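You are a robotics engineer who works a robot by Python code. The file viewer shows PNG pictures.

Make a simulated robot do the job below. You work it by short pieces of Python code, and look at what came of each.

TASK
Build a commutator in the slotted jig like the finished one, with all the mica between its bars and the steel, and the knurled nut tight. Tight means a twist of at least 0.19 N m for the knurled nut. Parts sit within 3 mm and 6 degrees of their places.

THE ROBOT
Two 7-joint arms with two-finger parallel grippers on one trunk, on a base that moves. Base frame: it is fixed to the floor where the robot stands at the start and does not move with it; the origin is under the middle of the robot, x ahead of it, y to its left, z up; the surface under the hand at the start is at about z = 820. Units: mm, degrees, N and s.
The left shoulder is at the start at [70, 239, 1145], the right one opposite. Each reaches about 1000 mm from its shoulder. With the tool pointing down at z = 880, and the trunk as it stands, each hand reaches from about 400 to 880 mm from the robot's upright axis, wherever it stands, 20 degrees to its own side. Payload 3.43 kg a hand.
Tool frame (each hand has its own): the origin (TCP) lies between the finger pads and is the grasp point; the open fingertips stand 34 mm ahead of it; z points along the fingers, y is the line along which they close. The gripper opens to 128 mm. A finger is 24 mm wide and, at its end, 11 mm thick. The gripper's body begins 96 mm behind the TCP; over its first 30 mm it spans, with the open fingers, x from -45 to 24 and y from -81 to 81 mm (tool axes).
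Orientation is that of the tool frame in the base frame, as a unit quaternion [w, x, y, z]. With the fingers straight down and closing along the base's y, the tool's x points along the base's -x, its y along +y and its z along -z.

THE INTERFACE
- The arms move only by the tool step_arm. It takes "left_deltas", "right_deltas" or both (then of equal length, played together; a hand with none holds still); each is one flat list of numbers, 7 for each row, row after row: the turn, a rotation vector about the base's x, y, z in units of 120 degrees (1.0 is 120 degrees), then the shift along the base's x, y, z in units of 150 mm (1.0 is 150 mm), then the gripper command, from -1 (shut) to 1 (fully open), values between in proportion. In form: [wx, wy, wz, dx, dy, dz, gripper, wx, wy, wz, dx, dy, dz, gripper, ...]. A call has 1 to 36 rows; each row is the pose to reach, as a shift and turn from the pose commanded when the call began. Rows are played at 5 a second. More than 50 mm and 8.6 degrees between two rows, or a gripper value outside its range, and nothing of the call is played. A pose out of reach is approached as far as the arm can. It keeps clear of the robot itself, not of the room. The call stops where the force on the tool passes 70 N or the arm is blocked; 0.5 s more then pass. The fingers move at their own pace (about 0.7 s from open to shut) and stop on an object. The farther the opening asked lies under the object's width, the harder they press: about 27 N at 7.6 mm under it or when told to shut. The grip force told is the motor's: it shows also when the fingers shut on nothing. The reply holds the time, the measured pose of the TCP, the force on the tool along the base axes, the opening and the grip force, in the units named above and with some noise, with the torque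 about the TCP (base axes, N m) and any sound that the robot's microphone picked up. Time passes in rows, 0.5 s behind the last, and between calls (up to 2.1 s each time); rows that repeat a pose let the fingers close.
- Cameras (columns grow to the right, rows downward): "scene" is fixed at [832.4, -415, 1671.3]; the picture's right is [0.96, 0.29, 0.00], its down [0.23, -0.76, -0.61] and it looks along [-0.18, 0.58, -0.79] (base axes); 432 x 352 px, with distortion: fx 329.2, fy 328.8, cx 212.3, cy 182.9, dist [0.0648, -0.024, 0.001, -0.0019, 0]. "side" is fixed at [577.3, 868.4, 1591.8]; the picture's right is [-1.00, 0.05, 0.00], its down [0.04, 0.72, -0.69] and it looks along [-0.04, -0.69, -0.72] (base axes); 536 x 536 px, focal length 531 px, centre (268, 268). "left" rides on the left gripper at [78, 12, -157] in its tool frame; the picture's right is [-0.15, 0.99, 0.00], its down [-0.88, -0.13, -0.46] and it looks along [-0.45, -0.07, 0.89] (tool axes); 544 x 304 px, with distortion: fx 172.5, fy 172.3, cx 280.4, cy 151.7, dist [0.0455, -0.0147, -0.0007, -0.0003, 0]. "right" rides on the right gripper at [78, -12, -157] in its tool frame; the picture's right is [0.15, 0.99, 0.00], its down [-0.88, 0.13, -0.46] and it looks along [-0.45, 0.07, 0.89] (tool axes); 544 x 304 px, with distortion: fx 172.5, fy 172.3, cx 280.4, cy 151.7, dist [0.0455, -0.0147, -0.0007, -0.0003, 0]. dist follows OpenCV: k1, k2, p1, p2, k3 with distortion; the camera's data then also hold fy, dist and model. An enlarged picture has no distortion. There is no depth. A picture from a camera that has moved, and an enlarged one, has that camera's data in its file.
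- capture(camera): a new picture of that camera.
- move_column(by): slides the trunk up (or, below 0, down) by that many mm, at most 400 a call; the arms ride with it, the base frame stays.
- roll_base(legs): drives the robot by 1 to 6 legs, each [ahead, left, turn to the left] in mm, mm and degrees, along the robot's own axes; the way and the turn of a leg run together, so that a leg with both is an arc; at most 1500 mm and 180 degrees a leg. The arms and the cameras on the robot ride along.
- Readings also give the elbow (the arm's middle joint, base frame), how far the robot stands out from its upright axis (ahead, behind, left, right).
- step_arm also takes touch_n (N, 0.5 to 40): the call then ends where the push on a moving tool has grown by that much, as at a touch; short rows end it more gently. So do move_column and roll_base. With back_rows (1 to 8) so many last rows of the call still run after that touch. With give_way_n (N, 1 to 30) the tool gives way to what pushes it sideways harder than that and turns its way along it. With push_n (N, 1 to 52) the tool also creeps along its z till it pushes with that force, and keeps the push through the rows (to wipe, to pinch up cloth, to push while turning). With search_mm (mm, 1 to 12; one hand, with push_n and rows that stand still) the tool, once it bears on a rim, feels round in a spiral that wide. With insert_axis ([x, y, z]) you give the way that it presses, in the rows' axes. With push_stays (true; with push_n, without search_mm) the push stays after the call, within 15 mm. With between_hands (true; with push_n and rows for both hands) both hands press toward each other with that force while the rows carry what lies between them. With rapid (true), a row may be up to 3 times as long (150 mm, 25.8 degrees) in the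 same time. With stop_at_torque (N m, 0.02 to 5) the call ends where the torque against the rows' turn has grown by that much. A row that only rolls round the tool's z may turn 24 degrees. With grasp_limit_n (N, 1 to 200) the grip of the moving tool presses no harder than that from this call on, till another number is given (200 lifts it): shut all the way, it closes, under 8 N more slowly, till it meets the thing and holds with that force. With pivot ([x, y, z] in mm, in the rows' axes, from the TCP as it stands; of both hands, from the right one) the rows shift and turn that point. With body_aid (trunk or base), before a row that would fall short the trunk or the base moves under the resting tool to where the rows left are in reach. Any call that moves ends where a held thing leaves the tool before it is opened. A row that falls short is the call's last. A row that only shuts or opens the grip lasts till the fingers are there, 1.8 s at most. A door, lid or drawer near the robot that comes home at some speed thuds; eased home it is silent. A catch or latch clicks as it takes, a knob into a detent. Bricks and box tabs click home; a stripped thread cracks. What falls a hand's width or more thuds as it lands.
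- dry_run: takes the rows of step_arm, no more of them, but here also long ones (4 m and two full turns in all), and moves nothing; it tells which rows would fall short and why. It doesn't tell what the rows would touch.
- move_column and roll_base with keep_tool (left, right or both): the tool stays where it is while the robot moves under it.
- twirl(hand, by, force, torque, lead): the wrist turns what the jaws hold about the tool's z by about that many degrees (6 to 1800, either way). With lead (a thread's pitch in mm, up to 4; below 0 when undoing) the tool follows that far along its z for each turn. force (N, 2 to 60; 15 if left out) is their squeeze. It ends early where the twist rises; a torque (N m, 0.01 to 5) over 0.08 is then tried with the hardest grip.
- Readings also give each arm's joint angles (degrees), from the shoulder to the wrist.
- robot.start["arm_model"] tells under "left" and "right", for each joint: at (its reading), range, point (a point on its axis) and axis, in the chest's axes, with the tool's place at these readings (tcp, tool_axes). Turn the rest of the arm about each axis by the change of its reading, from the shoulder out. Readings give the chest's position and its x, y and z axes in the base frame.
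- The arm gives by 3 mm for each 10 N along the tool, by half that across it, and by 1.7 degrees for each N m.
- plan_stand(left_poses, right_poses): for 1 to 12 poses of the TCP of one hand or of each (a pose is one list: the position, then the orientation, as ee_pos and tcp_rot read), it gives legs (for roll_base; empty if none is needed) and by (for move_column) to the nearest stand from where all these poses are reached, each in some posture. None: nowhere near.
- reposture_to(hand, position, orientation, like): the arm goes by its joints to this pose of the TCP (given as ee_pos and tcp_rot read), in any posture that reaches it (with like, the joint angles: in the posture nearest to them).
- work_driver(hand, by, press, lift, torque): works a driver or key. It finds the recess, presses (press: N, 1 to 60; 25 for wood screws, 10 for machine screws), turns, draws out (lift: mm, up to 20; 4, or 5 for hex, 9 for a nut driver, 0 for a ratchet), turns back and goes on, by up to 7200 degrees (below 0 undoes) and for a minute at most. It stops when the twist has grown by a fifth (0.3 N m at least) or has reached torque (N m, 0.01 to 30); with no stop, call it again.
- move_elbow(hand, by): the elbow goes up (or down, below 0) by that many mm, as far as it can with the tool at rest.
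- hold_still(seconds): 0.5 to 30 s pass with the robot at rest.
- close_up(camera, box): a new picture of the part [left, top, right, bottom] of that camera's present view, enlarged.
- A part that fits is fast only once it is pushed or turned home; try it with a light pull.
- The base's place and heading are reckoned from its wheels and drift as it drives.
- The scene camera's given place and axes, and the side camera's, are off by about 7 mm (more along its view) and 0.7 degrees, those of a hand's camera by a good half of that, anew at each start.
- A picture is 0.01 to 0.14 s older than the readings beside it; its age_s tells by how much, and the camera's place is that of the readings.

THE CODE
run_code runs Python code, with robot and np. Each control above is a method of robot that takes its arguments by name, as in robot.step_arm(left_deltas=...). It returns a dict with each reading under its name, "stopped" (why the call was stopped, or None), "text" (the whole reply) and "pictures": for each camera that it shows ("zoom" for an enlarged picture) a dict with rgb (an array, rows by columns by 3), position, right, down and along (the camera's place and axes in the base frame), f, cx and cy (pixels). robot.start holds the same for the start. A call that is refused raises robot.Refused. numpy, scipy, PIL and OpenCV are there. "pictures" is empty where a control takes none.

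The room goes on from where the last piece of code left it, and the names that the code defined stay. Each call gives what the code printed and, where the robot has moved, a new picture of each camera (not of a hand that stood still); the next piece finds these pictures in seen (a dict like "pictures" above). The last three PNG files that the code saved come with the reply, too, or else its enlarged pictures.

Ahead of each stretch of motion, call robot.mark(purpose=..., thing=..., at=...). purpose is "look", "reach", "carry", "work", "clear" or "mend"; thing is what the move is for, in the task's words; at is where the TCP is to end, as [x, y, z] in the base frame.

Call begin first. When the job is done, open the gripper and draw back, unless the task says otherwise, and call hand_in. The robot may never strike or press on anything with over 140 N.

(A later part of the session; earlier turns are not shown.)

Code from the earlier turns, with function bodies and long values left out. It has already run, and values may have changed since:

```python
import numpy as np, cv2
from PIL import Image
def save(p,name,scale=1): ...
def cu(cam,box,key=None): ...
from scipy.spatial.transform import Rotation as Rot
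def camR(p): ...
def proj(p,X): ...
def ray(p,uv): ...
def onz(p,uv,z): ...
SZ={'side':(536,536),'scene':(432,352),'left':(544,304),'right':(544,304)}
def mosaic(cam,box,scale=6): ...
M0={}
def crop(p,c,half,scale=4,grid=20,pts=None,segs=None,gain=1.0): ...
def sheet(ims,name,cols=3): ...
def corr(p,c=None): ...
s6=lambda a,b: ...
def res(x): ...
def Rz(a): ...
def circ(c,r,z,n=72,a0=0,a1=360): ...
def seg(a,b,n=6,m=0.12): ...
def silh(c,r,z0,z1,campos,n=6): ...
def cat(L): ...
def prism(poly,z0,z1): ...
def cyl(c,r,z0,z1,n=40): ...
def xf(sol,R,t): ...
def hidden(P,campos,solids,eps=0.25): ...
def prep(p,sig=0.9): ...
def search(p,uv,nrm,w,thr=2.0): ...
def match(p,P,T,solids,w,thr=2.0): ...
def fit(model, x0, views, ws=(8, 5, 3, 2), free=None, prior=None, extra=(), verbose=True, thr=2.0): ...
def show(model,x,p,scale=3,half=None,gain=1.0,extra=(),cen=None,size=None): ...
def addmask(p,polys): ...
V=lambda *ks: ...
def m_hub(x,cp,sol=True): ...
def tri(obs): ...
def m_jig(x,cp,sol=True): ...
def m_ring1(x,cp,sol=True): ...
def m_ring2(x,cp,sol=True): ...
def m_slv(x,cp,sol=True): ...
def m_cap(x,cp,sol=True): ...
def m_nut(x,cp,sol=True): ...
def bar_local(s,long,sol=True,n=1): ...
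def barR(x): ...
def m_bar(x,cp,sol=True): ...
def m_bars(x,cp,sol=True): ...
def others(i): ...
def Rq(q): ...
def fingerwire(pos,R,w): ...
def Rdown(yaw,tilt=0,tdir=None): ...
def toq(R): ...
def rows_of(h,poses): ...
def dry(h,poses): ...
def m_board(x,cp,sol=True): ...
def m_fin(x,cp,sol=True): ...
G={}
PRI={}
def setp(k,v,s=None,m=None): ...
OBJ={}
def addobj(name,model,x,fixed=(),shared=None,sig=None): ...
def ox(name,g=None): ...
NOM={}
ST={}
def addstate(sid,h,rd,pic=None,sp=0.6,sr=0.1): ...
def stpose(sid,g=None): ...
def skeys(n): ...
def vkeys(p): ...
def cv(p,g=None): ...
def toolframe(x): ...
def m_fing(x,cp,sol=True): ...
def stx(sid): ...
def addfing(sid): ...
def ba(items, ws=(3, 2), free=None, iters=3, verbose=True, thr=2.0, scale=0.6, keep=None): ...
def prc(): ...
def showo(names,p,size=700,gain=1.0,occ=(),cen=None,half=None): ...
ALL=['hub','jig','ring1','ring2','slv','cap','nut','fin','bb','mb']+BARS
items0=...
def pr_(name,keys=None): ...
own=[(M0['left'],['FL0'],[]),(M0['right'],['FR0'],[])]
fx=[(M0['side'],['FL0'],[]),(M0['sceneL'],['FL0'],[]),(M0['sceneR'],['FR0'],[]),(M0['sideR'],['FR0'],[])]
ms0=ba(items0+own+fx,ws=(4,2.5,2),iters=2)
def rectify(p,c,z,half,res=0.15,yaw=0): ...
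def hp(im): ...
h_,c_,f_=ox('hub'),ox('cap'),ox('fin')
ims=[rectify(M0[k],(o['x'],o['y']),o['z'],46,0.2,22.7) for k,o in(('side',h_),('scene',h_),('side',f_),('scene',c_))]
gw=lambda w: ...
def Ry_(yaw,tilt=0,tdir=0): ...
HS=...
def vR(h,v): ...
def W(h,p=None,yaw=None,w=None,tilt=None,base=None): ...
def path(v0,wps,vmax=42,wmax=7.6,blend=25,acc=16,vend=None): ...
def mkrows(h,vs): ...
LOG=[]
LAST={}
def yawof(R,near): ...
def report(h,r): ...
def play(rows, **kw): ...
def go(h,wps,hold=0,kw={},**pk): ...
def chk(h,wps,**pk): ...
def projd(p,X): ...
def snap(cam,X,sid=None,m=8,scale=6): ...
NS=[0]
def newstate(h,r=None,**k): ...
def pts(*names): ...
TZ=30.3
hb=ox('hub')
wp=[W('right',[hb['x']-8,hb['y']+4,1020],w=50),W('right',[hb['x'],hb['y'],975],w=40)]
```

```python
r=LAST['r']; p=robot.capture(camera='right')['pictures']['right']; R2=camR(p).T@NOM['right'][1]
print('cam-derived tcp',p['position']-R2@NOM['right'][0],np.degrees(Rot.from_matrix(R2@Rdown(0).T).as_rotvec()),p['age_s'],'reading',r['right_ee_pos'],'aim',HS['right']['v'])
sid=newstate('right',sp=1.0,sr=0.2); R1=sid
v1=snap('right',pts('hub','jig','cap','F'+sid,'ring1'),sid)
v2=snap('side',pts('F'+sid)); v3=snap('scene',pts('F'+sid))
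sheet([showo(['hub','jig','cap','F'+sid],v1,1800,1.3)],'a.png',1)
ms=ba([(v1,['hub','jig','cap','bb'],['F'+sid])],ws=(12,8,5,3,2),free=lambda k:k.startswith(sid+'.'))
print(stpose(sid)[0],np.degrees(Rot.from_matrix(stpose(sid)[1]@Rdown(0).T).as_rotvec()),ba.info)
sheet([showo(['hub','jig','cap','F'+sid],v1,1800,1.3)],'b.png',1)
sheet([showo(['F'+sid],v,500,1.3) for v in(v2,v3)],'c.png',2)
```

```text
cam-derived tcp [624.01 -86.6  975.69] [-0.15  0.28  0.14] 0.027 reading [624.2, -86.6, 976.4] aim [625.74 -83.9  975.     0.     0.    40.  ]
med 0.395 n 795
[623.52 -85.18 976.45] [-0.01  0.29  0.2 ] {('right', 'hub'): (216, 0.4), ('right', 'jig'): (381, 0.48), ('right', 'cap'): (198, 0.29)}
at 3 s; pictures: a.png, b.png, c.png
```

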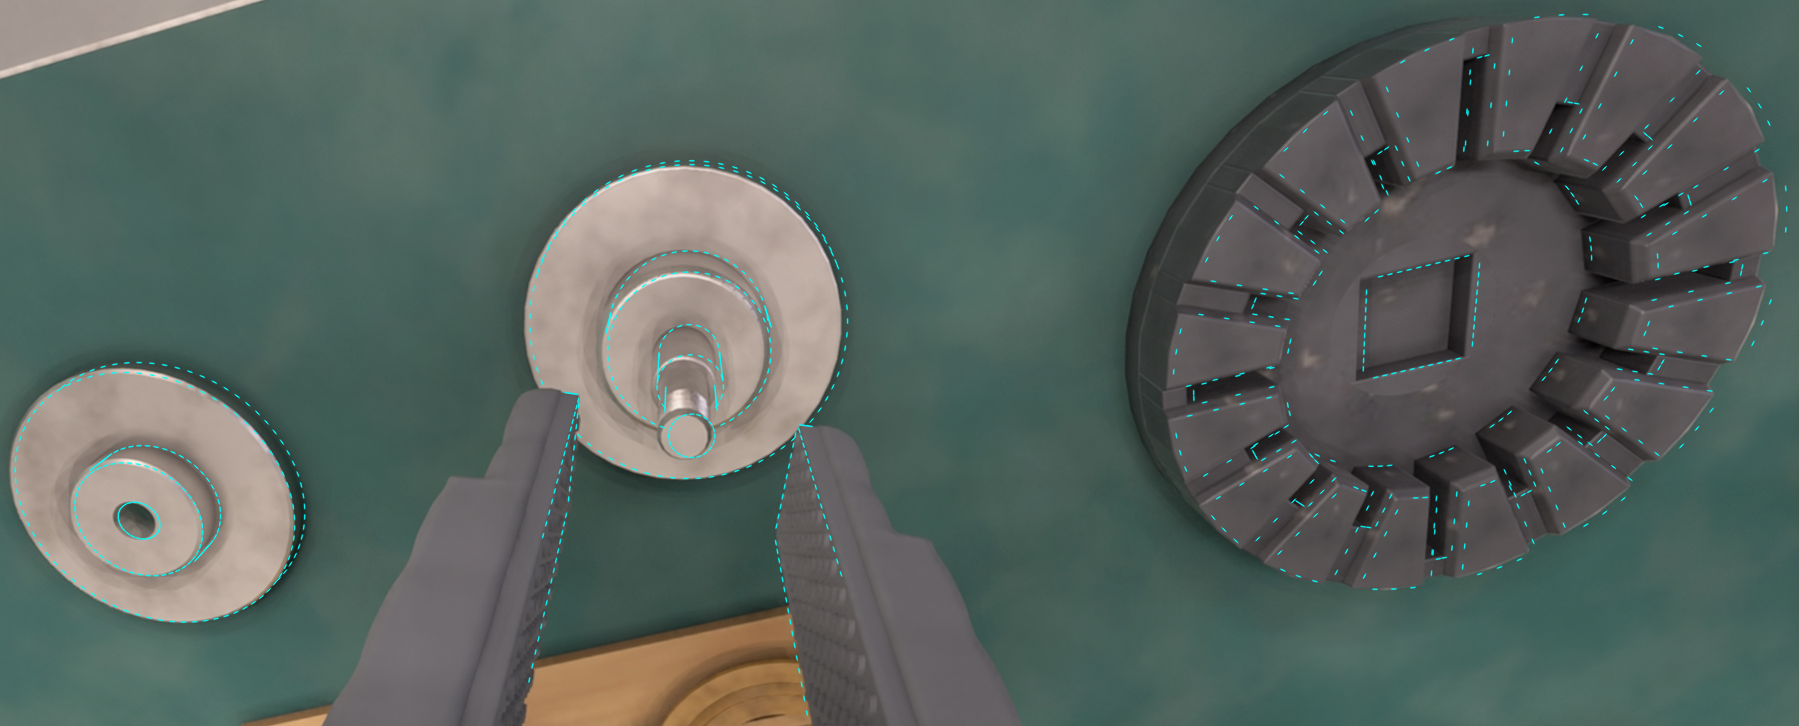

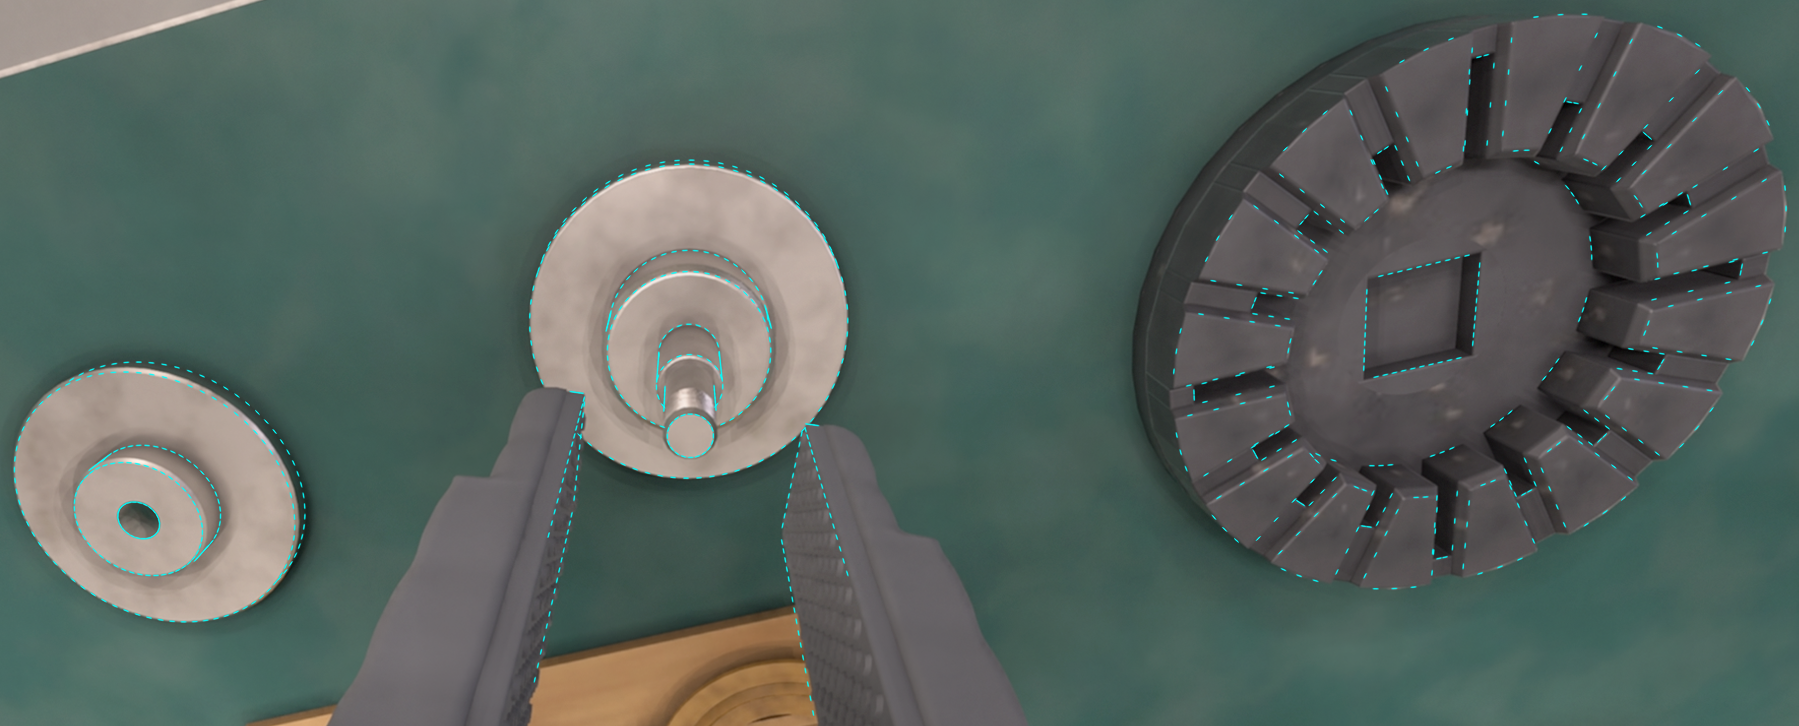

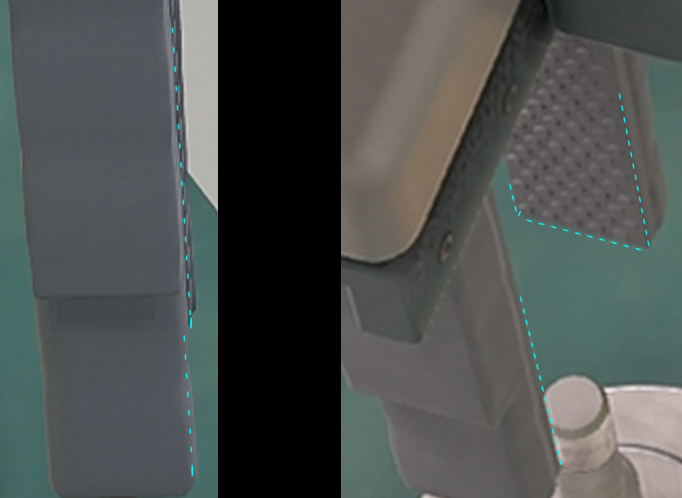

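```python
def mkrows(h,vs):
    v0=HS[h]['v']; R0=vR(h,v0); o=[]; e=HS[h].get('E',np.zeros(3)); n=len(vs)
    for i,v in enumerate(vs):
        E=Rot.from_rotvec(-np.radians(e)*min(1,(i+1)/min(n,3))).as_matrix()
        o+=list(np.degrees(Rot.from_matrix(vR(h,v)@R0.T@E).as_rotvec())/120)+list((v[:3]-v0[:3])/150)+[gw(v[5])]
    return [float(a) for a in o]
_play=play
def play(rows,**kw):
    r=_play(rows,**kw)
    for h in rows: HS[h]['E']=np.zeros(3)
    return r
def adopt(h,sid):
    t,R=stpose(sid); e=np.degrees(Rot.from_matrix(R@vR(h,HS[h]['v']).T).as_rotvec())
    print('seen',t,'off aim',t-HS[h]['v'][:3],'rot',e,'vs reading',t-ST[sid]['p']); HS[h]['v'][:3]=t; HS[h]['E']=e
KEEP=ms0+ba([(v1,['hub','jig','cap','F'+sid],[]),(v3,['F'+sid],[])],ws=(2,),iters=3,keep=ms0); prc()
for n in ('hub','jig','cap','F'+sid): pr_(n)
# pocket depth
def m_pk(x,cp,sol=True):
    j=ox('jig'); R=Rz(j['a']); h=j['sq']/2; C=[np.array([j['x'],j['y'],j['z']-x['d']])+R@[sx*h,sy*h,0] for sx,sy in((1,1),(-1,1))]
    return (*seg(C[0],C[1],10,0.3),[])
for d in (6,8,10): fit(m_pk,dict(d=d),[cv(v1)],ws=(4,2),thr=0.8)
adopt('right',sid)
hb=ox('hub'); zg=hb['z']+hb['hb']+5+TZ
robot.mark(purpose='reach',thing='hub',at=[hb['x'],hb['y'],zg])
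vs=path(HS['right']['v'],[W('right',[hb['x'],hb['y'],950]),W('right',[hb['x'],hb['y'],zg],w=34)],vmax=30)
vs+=[vs[-1],W('right',w=0,base=vs[-1])]
r=play({'right':vs})
```

```text
med 0.326 n 12114
side [-0.19  0.04 -0.19 -4.13 -3.5  -6.39] [0.02 0.04 0.04 0.8  0.82 1.37]
scene [-0.04  0.38  0.95  7.29 -0.84  4.1 ] [0.02 0.04 0.05 0.82 0.78 1.43]
left [ 0.26 -0.36  0.02 -0.12  0.11  0.21] [0.08 0.06 0.03 0.21 0.52 0.95]
right [ 0.05 -0.26  0.17  0.34  0.71  1.06] [0.07 0.05 0.03 0.16 0.51 0.95]
hub {'x': 626.01, 'y': -84.42, 'z': 839.99, 'rf': 45.17, 'tf': 6.0, 'rb': 22.49, 'hb': 22.06, 'r1': 7.97, 'h1': 49.66, 'r2': 5.89, 'h2': 82.87}
jig {'x': 592.94, 'y': 122.58, 'z': 834.12, 'h': 20.13, 'a': 22.57, 'sq': 30.4, 'ro': 77.49, 'ri': 45.65, 'w': 5.62, 'ch': 1.62, 'cz': 2.92, 'rs': 58.63, 'rl': 70.59}
cap {'x': 706.78, 'y': -241.38, 'z': 832.25, 'rf': 43.41, 'tf': 8.46, 'rb': 19.77, 'hb': 11.97, 'rh': 6.19}
FR1 {'r0': 0.04, 'r1': -0.01, 'r2': -0.0, 't0': -0.38, 't1': 0.97, 't2': 0.32, 'w': 39.88, 'po': 0.78, 'tz': 30.22, 'pw': 11.76, 'sl': 0.0}
{'d': 7.36} n [10] med 0.04
{'d': 7.36} n [10] med 0.06
{'d': 11.44} n [5] med 0.56
seen [623.73 -85.63 976.36] off aim [-2.02 -1.74  1.36] rot [-0.04  0.3   0.19] vs reading [-0.38  0.97  0.32]
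right t=5.3 stop=None pos=[626.5 -85.5 896.4] d=[ 0.49 -1.08 -0.95] rot_err=[ 0.   -0.34  0.  ] F=[-1.0, 0.7, -0.5] T=[0.0, 0.11, -0.03] w=15.4 ff=26.9 j=[90, 25, -91, 95, -91, 88, -110]
    ["right joints allow a turn about the tool's z of: [280.0, -60.0]"]
at 5 s; pictures: scene, right, side
```

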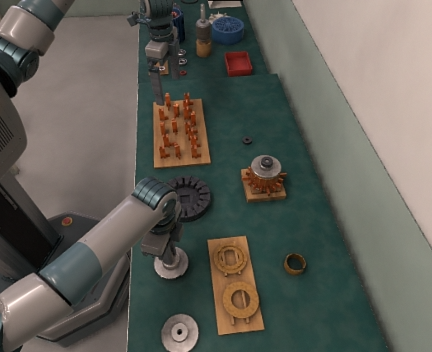

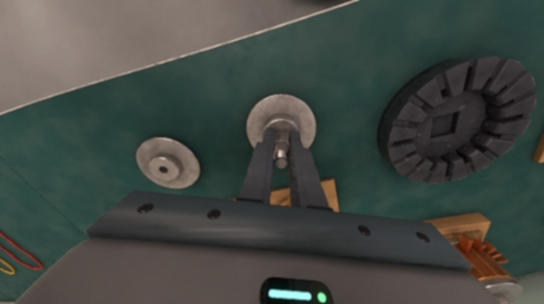

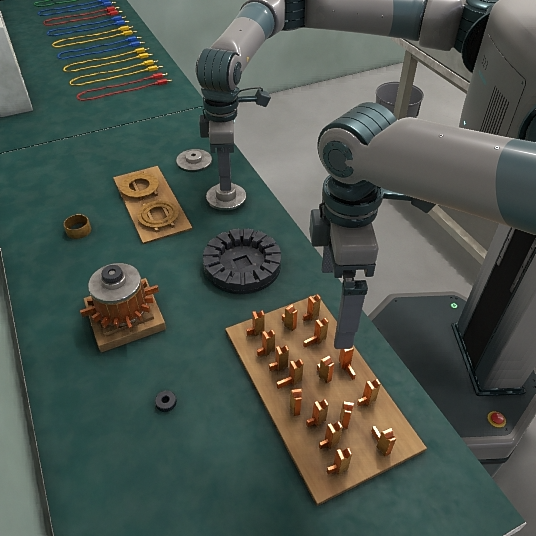

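```python
j=ox('jig'); v=HS['right']['v'].copy(); ZG_hub=v[2]-hb['z']
wp=[W('right',v[:3]+[0,0,56]),W('right',[j['x'],j['y'],v[2]+56]),W('right',[j['x'],j['y'],v[2]+30])]
if chk('right',wp,vmax=36,blend=22):
    robot.mark(purpose='carry',thing='hub',at=[j['x'],j['y'],v[2]])
    r=go('right',wp,vmax=36,blend=22,hold=1)
def tilted(model):
    def m(x,cp,sol=True):
        R=Rot.from_rotvec(np.radians([x['tx'],x['ty'],0])).as_matrix(); c=np.array([x['x'],x['y'],x['z']])
        P,T,S=model(x,(cp-c)@R+c,sol); return (P-c)@R.T+c,T@R.T,[xf(s,R,c-R@c) for s in S]
    return m
sid=newstate('right',sp=1.0,sr=0.2)
x=dict(ox('hub')); x.update(x=j['x'],y=j['y'],z=hb['z']+30,tx=0,ty=0)
addobj('hubH',tilted(m_hub),x,fixed=[k for k in x if k not in('x','y','z','tx','ty')],sig=dict(tx=1,ty=1))
vh=snap('right',pts('jig','F'+sid,'b0','b1','b2','hub'),sid); vs_=snap('side',pts('jig','hubH')); vc=snap('scene',pts('jig','hubH'))
fr=lambda k:k.startswith((sid+'.','hubH.'))
ms=ba([(vh,['jig','bb','hubH','b0','b1','b2','b3','b4'],['F'+sid]),(vs_,['hubH'],['F'+sid])],ws=(10,6,4,2),free=fr); print(ba.info)
pr_('hubH',['x','y','z','tx','ty']); print(stpose(sid)[0],HS['right']['v'])
sheet([showo(['hubH','jig','F'+sid],v,650,1.3) for v in(vh,vs_,vc)],'a.png',3)
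```

```text
11 rows: every row is in reach
right t=8.3 stop=None pos=[592.8 121.  926.3] d=[-0.14 -1.58 -1.05] rot_err=[ 0.   -0.34 -0.11] F=[0.0, 0.7, -8.1] T=[-0.01, -0.01, 0.0] w=15.3 ff=26.2 j=[92, 0, -90, 80, -89, 91, -100]
    ["right joints allow a turn about the tool's z of: [270.0, -70.0]"]
med 0.517 n 878
{('right', 'jig'): (218, 0.54), ('right', 'bb'): (23, 1.09), ('right', 'hubH'): (155, 0.69), ('right', 'b0'): (72, 0.33), ('right', 'b1'): (78, 0.46), ('right', 'b2'): (77, 0.43), ('right', 'b3'): (57, 0.5), ('right', 'b4'): (24, 0.35), ('side', 'hubH'): (174, 0.43)}
hubH {'x': 593.57, 'y': 121.81, 'z': 869.97, 'tx': -0.28, 'ty': -0.43}
[593.08 121.5  926.39] [592.94 122.58 927.35   0.     0.     0.  ]
at 8 s; pictures: scene, right, side, a.png
```

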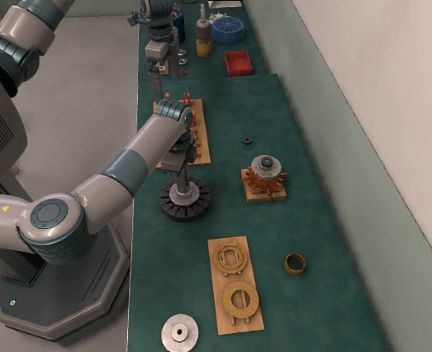

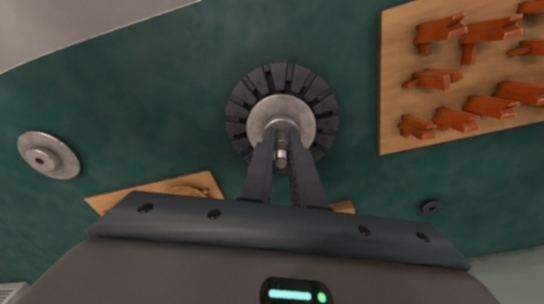

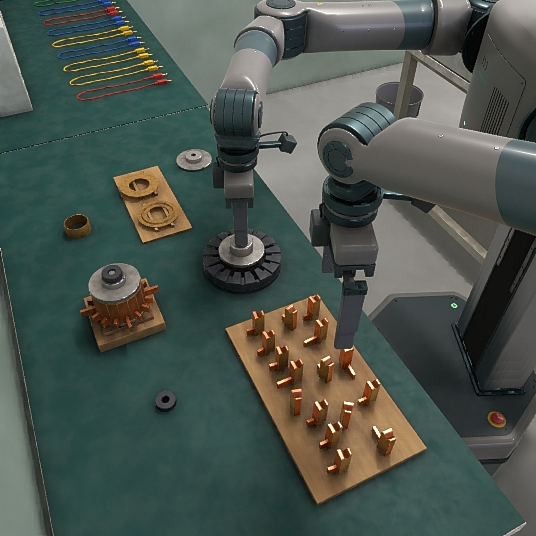

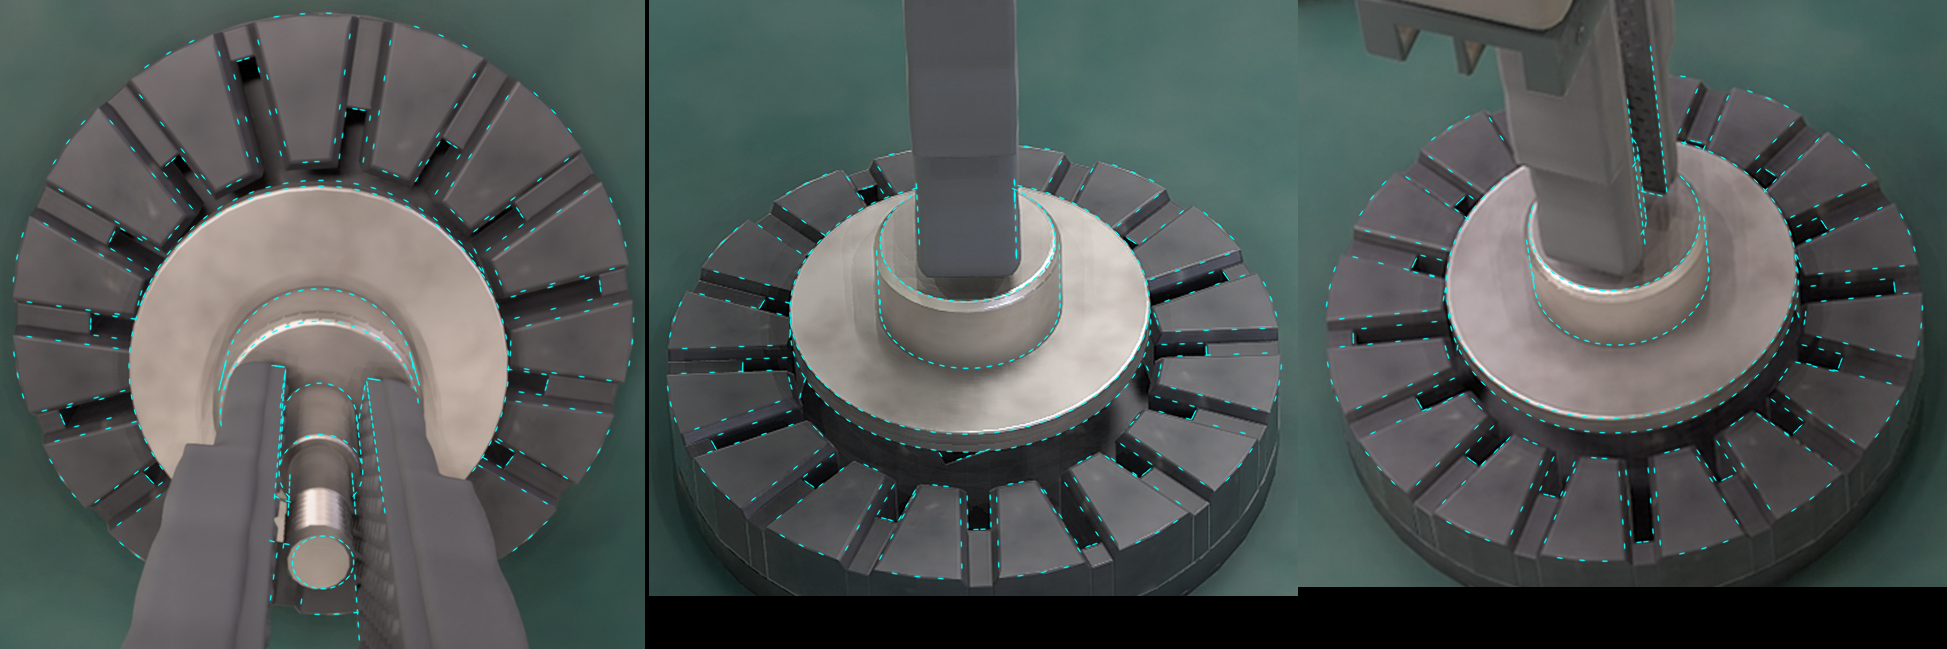

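```python
t,R=stpose(sid); HS['right']['v'][:3]=t; HS['right']['E']=np.array([-0.1,-0.33,0]); hh=ox('hubH')
tx,ty=t[0]+j['x']-hh['x']+0.32,t[1]+j['y']-hh['y']-0.1; dzh=t[2]-hh['z']
robot.mark(purpose='carry',thing='hub',at=[tx,ty,840+dzh])
vs=[W('right',[tx,ty,z+dzh]) for z in(867,863,859,856,853,851,849,847,845,843,841,839)]
r=play({'right':vs},touch_n=4); print('flange top at',r['right_ee_pos'][2]-dzh)
```

```text
right t=10.7 stop=stopped in row 10 (right hand): the force on the tool changed by as much as was asked; the commanded pose now lies on the row's line, as far along as the tool got pos=[594.4 122.9 906.1] d=[ 1.63  0.73 10.68] rot_err=[-0.23  0.23 -0.11] F=[-0.2, -0.4, -5.0] T=[0.05, -0.01, 0.0] w=15.3 ff=27.3 j=[90, 0, -90, 80, -90, 90, -100]
    ["right joints allow a turn about the tool's z of: [270.0, -70.0]"]
flange top at 849.6843134170857
at 11 s; pictures: scene, right, side
```

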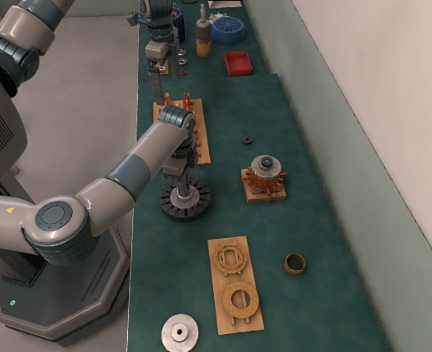

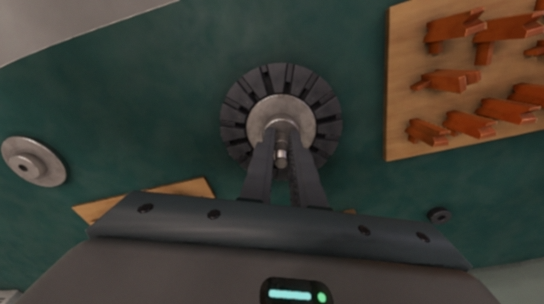

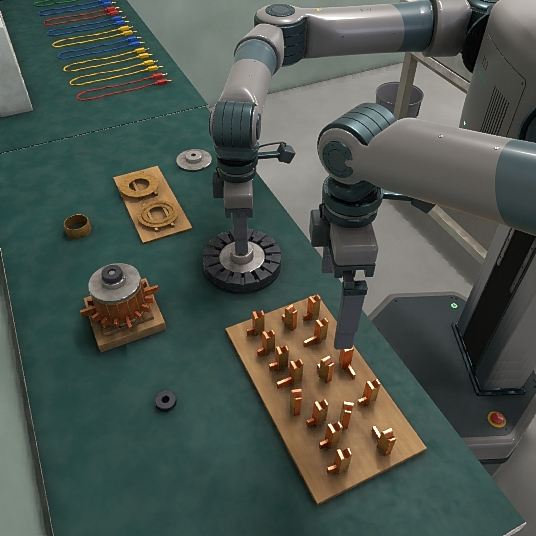

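```python
def remeasure(name,z=None,extra=(),ws=(8,5,3,2),h='right',cams_=('side','scene'),statics=('jig','bb','b0','b1','b2','b3','b4'),occ=()):
    sid=newstate(h,sp=1.0,sr=0.2)
    if z is not None: G[name+'.z']=z
    for a in 'xyz': PRI[f'{name}.{a}']=(G[f'{name}.{a}'],5.)
    vh=snap(h,pts(name,'F'+sid,*[s for s in statics if s!='bb']),sid); vf=[snap(c,pts('jig',name)) for c in cams_]
    fr=lambda k:k.startswith((sid+'.',name+'.'))
    ms=ba([(vh,list(statics)+[name],['F'+sid]+list(occ))]+[(v,[name],['F'+sid]+list(occ)) for v in vf],ws=ws,free=fr)
    pr_(name,['x','y','z','a','tx','ty']); t,R=stpose(sid); print('tcp',t,'aim',HS[h]['v'],'rot',np.degrees(Rot.from_matrix(R@vR(h,HS[h]['v']).T).as_rotvec()))
    return sid,[vh]+vf
sid,vv=remeasure('hubH',z=850)
print(ba.info)
sheet([showo(['hubH','jig','F'+sid],v,650,1.3) for v in vv],'a.png',3)
```

```text
med 0.586 n 1103
hubH {'x': 593.37, 'y': 122.74, 'z': 850.09, 'tx': 0.43, 'ty': 0.17}
tcp [593.46 122.97 906.69] aim [594.4 122.9 906.1   0.    0.    0. ] rot [-0.13  0.18 -0.17]
{('right', 'jig'): (233, 0.55), ('right', 'bb'): (27, 1.0), ('right', 'b0'): (73, 0.33), ('right', 'b1'): (78, 0.37), ('right', 'b2'): (77, 0.53), ('right', 'b3'): (69, 0.55), ('right', 'b4'): (70, 0.47), ('right', 'hubH'): (157, 0.92), ('side', 'hubH'): (155, 0.64), ('scene', 'hubH'): (164, 0.59)}
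at 11 s; pictures: a.png
```

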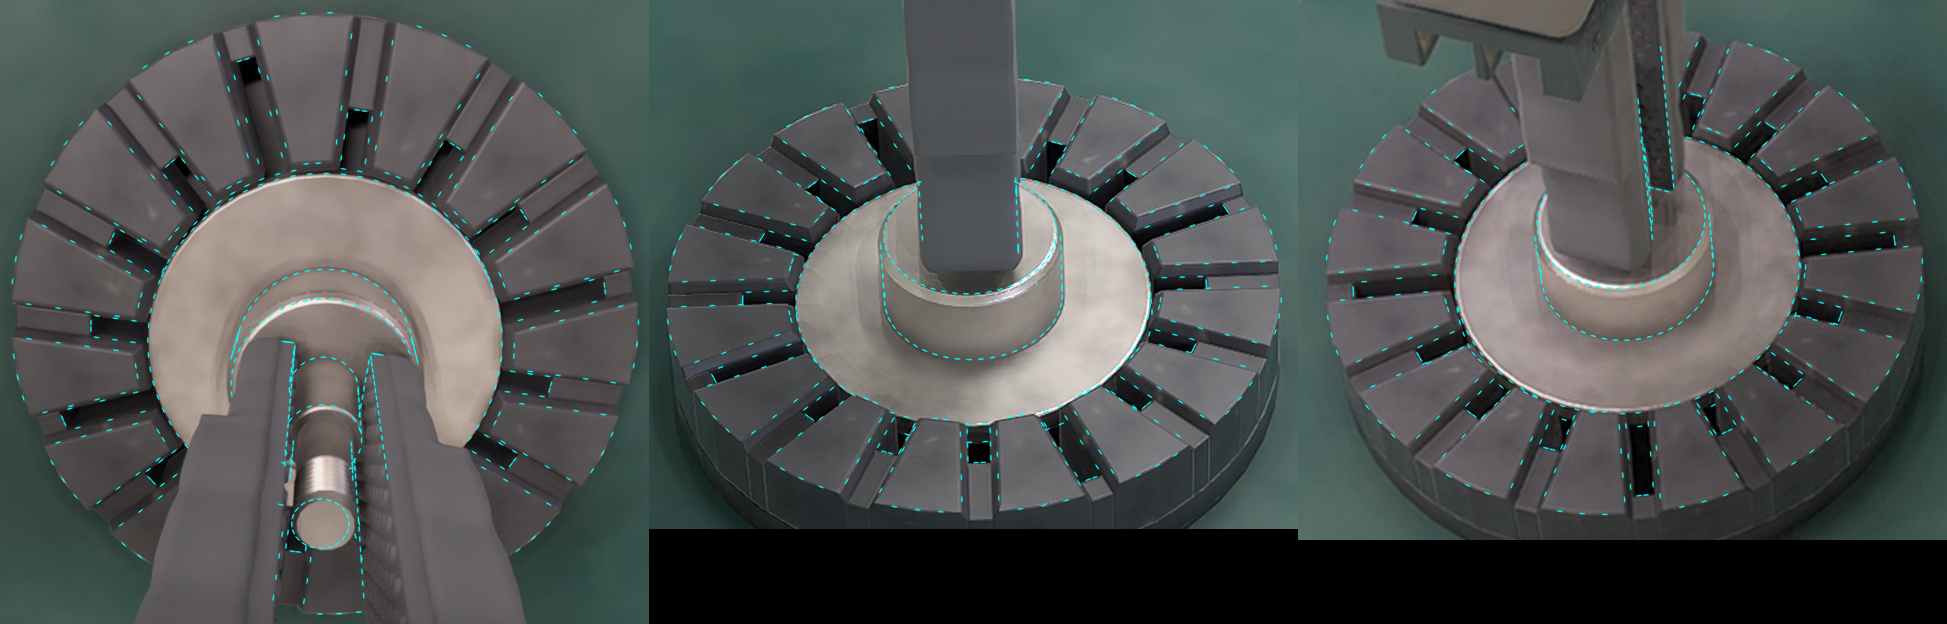

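```python
t,R=stpose(sid); HS['right']['v'][:3]=t
robot.mark(purpose='work',thing='hub',at=[t[0]-0.3,t[1]-0.1,t[2]-9])
vs=[W('right',t+[-0.3,-0.1,0],yaw=-2.6*(i+1)) for i in range(36)]
r=play({'right':vs},push_n=3,stop_at_torque=0.2); print('flange top at',r['right_ee_pos'][2]-dzh,HS['right']['v'])
```

```text
right t=13.4 stop=stopped in row 12 (right hand): the torque grew by the amount asked; the commanded pose is now the measured one pos=[593.9 122.8 903.9] d=[ 0.74 -0.07 -2.79] rot_err=[ 0.01  0.17 68.64] F=[0.8, 1.5, -8.0] T=[0.0, -0.02, 0.01] w=15.3 ff=27.1 j=[90, 0, -91, 80, -90, 89, -75]
    ["right joints allow a turn about the tool's z of: [240.0, -90.0]"]
flange top at 847.4843134170857 [593.9  122.8  903.9  -24.96   0.     0.  ]
at 13 s; pictures: scene, right, side
```

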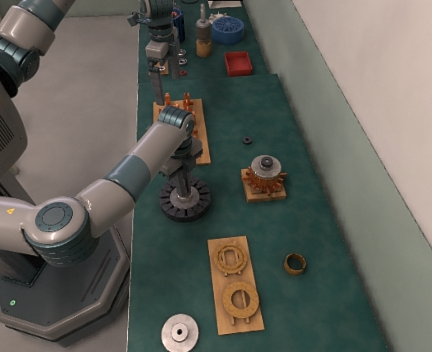

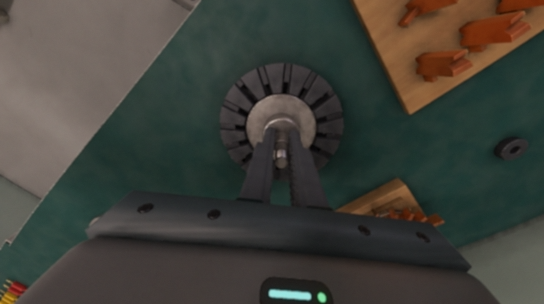

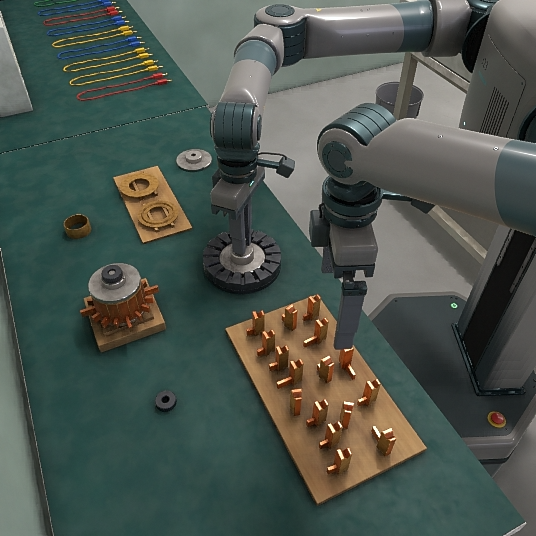

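```python
v=HS['right']['v'].copy()
robot.mark(purpose='carry',thing='hub',at=[v[0],v[1],v[2]-7])
vs=[W('right',v[:3]+[-0.2,-0.1,-d],yaw=v[3]+0.6) for d in(1.5,3,4.5,6,7.5,9,10.5,12)]
r=play({'right':vs},touch_n=10); print('flange top at',r['right_ee_pos'][2]-dzh,HS['right']['v'])
sid,vv=remeasure('hubH',z=r['right_ee_pos'][2]-dzh)
sheet([showo(['hubH','jig','F'+sid],v,650,1.3) for v in vv],'a.png',3)
```

```text
right t=15.7 stop=stopped in row 8 (right hand): the force on the tool changed by as much as was asked; the commanded pose now lies on the row's line, as far along as the tool got pos=[591.3 122.8 899.2] d=[-2.4  0.1  7.3] rot_err=[0.   0.   0.23] F=[-1.6, 0.6, -5.6] T=[0.01, 0.03, -0.01] w=15.3 ff=26.8 j=[90, 0, -91, 80, -90, 89, -76]
    ["right joints allow a turn about the tool's z of: [250.0, -90.0]"]
flange top at 842.7843134170857 [591.3  122.8  899.2  -24.36   0.     0.  ]
med 0.638 n 867
hubH {'x': 593.02, 'y': 122.43, 'z': 842.38, 'tx': 0.14, 'ty': 0.45}
tcp [592.9  122.38 899.04] aim [591.3  122.8  899.2  -24.36   0.     0.  ] rot [-0.04 -0.02  0.18]
at 16 s; pictures: scene, right, side, a.png
```

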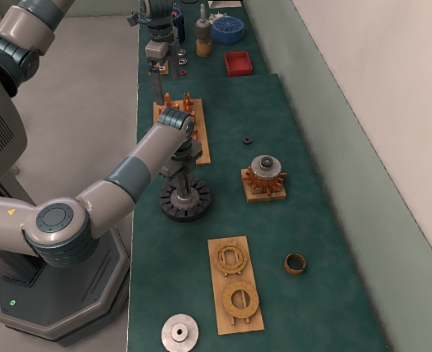

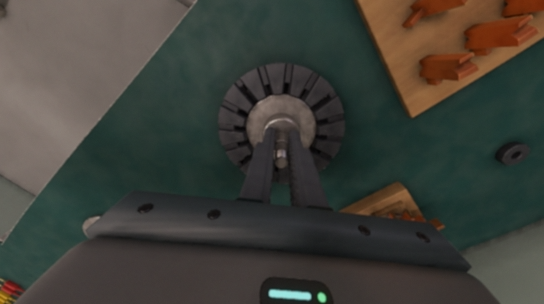

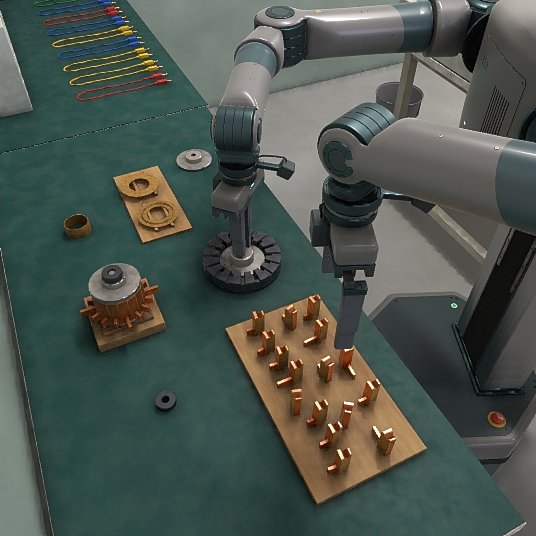

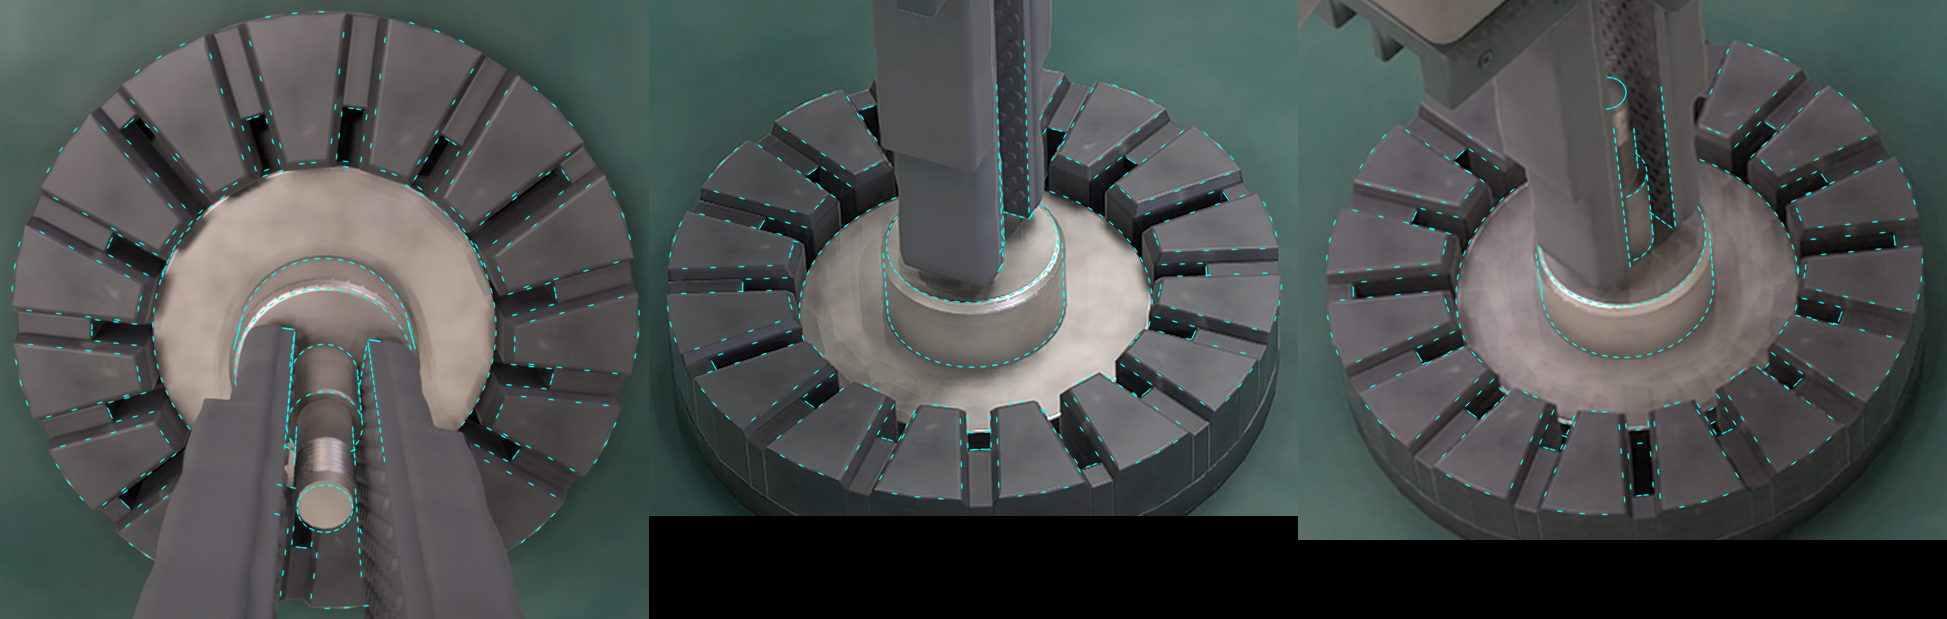

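```python
f_=ox('fin'); q=cv(M0['side'])
for z in(853,855,857):
    A,B=onz(q,(384,1222),z),onz(q,(682,1119),z); m=(A+B)/2-[f_['x'],f_['y'],0]; print(z,'half side',np.linalg.norm(A-B)/2,'centre dist',(Rz(-22.55)@m)[:2],'flange bottom',f_['z']-f_['db']-8)
adopt('right',sid); HS['right']['E']*=0
v=HS['right']['v'].copy(); r1=ox('ring1'); YR=22.57-90
robot.mark(purpose='clear',thing='hub',at=[v[0],v[1],975])
r=play({'right':[W('right',w=34)]})
wp=[W('right',[v[0],v[1],985],w=40),W('right',[r1['x']-20,r1['y']+16,965],yaw=YR+4,w=104),W('right',[r1['x'],r1['y'],905],yaw=YR,w=104)]
if chk('right',wp):
    robot.mark(purpose='reach',thing='lower mica ring',at=[r1['x'],r1['y'],867])
    r=go('right',wp,hold=1)
def locate(h,objs,hide=(),box=None,free=(),ws=(10,6,4,2),fixed=()):
    sid=newstate(h,sp=1.0,sr=0.2)
    vh=snap(h,pts(*(box or objs),'F'+sid),sid); vf=[snap(c,pts(*(free or objs[:1]))) for c in fixed]
    fr=lambda k:k.startswith(sid+'.') or any(k==f'{n}.{a}' for n in free for a in('x','y','a'))
    ms=ba([(vh,list(objs),['F'+sid]+list(hide))]+[(v,list(free),['F'+sid]+list(hide)+[o for o in objs if o not in free]) for v in vf],ws=ws,free=fr,verbose=False)
    t,R=stpose(sid); print('tcp',t,'off aim',t-HS[h]['v'][:3],'rot',np.degrees(Rot.from_matrix(R@vR(h,HS[h]['v']).T).as_rotvec()),'vs reading',t-ST[sid]['p'],'sd',np.array([ba.sd[k] for k in skeys(sid)]))
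    print({k[0][0]+':'+k[1]:v for k,v in ba.info.items()})
    return sid,[vh]+vf,ms
sid,vv,ms=locate('right',['ring1','ring2','mb','slv','cap'],box=['ring1','ring2','mb','slv'])
sheet([showo(['ring1','ring2','mb','F'+sid],vv[0],1000,1.2)],'a.png',1)
```

```text
853 half side 44.50448710831762 centre dist [-0.12 43.99] flange bottom 857.4978044484742
855 half side 44.38514483657933 centre dist [-0.05 45.66] flange bottom 857.4978044484742
857 half side 44.26580256484094 centre dist [ 0.02 47.32] flange bottom 857.4978044484742
seen [592.9  122.38 899.04] off aim [ 1.6  -0.42 -0.16] rot [-0.04 -0.02  0.18] vs reading [ 0.63 -0.39  0.  ]
right t=16.3 stop=None pos=[592.7 121.8 899.2] d=[-0.2  -0.58  0.16] rot_err=[-0.11  0.02  0.23] F=[1.1, 1.1, 0.7] T=[-0.01, 0.0, 0.02] w=34.5 ff=0.0 j=[90, 0, -91, 80, -90, 89, -76]
    ["right joints allow a turn about the tool's z of: [250.0, -90.0]"]
12 rows: every row is in reach
right t=19.0 stop=None pos=[775.  -28.3 904.4] d=[ 0.41  0.34 -0.6 ] rot_err=[-0.22  0.29  0.11] F=[0.5, 1.3, -1.3] T=[0.01, 0.01, 0.0] w=104.2 ff=0.1 j=[90, 3, -91, 46, -89, 90, -71]
    ["right joints allow a turn about the tool's z of: [240.0, -100.0]"]
tcp [773.73 -29.42 904.7 ] off aim [-0.85 -0.78 -0.3 ] rot [-0.29  0.13  0.08] vs reading [-1.83 -0.43 -0.18] sd [0.07 0.05 0.02 0.07 0.1  0.12]
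{'r:ring1': (392, 0.41), 'r:ring2': (108, 0.22), 'r:mb': (40, 0.11), 'r:slv': (169, 0.17)}
at 19 s; pictures: scene, right, side, a.png
```

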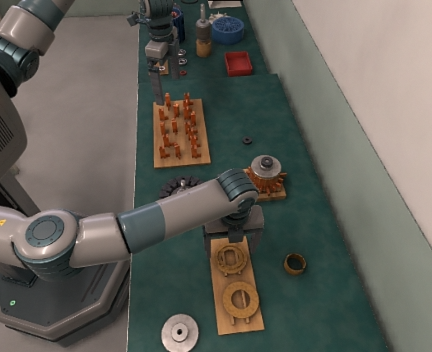

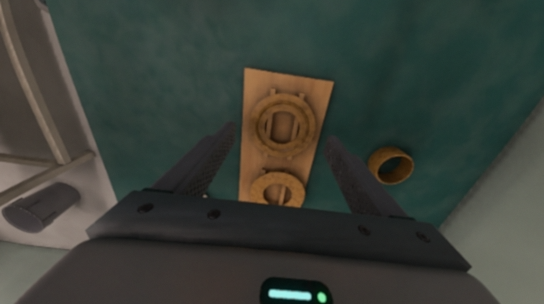

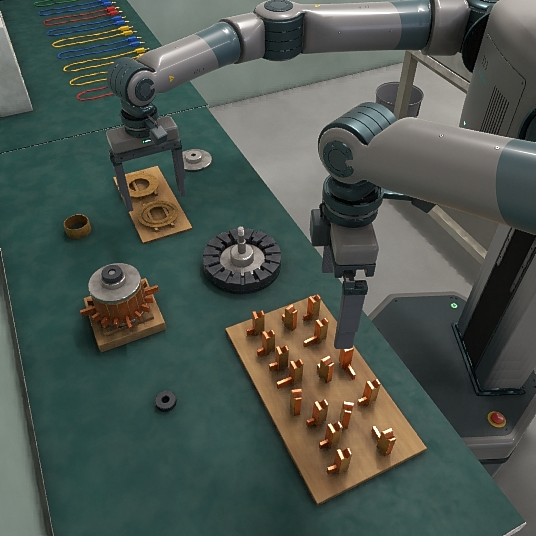

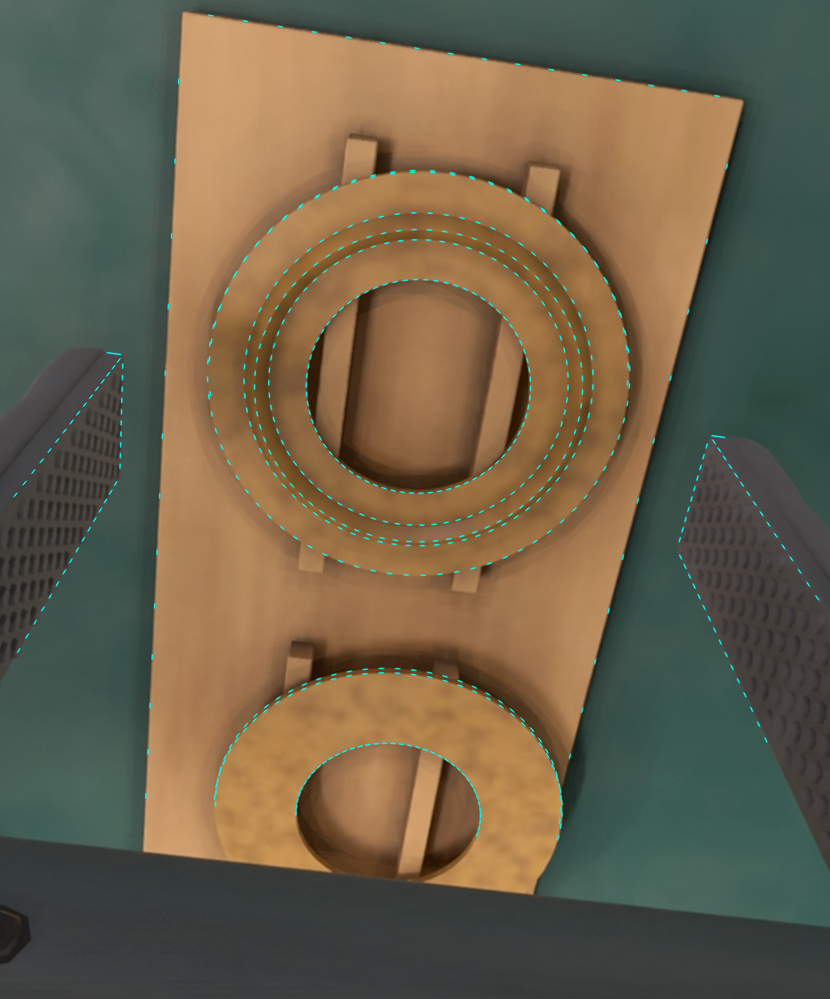

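```python
KEEP+=ms
adopt('right',sid); HS['right']['E']*=0.5
r1=ox('ring1'); zg=r1['z']-5.2+TZ
robot.mark(purpose='reach',thing='lower mica ring',at=[r1['x'],r1['y'],zg])
vs=path(HS['right']['v'],[W('right',[r1['x'],r1['y'],888]),W('right',[r1['x'],r1['y'],zg],w=100)],vmax=20,acc=10)
vs+=[vs[-1],W('right',w=70,base=vs[-1])]
r=play({'right':vs},grasp_limit_n=12)
sid,vv,ms=locate('right',['ring2','mb','slv','ring1'],free=['ring1'],fixed=['side']); pr_('ring1')
sheet([showo(['ring1','F'+sid],v,800,1.2) for v in vv],'a.png',2)
```

```text
seen [773.73 -29.42 904.7 ] off aim [-0.85 -0.78 -0.3 ] rot [-0.29  0.13  0.08] vs reading [-1.83 -0.43 -0.18]
right t=21.7 stop=None pos=[775.4 -27.6 864.9] d=[ 0.81  1.04 -0.33] rot_err=[-0.03 -0.25  0.02] F=[-0.3, -1.1, 0.4] T=[-0.01, -0.02, -0.02] w=88.5 ff=10.9 j=[87, 3, -92, 45, -91, 86, -71]
    ["right joints allow a turn about the tool's z of: [240.0, -100.0]"]
tcp [775.78 -27.05 864.1 ] off aim [ 1.19  1.58 -1.13] rot [-0.37 -0.27 -0.07] vs reading [-0.82 -0.01 -0.02] sd [0.09 0.06 0.02 0.08 0.07 0.14]
{'r:ring2': (27, 1.17), 'r:mb': (18, 0.73), 'r:slv': (169, 0.56), 'r:ring1': (206, 0.85), 's:ring1': (372, 0.23)}
ring1 {'x': 774.72, 'y': -28.31, 'z': 840.13, 'ro': 44.32, 't': 1.92, 'ri': 23.61, 'rv': 34.08, 'hv': 3.08, 'wv': 2.6}
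at 22 s; pictures: scene, right, side, a.png
```

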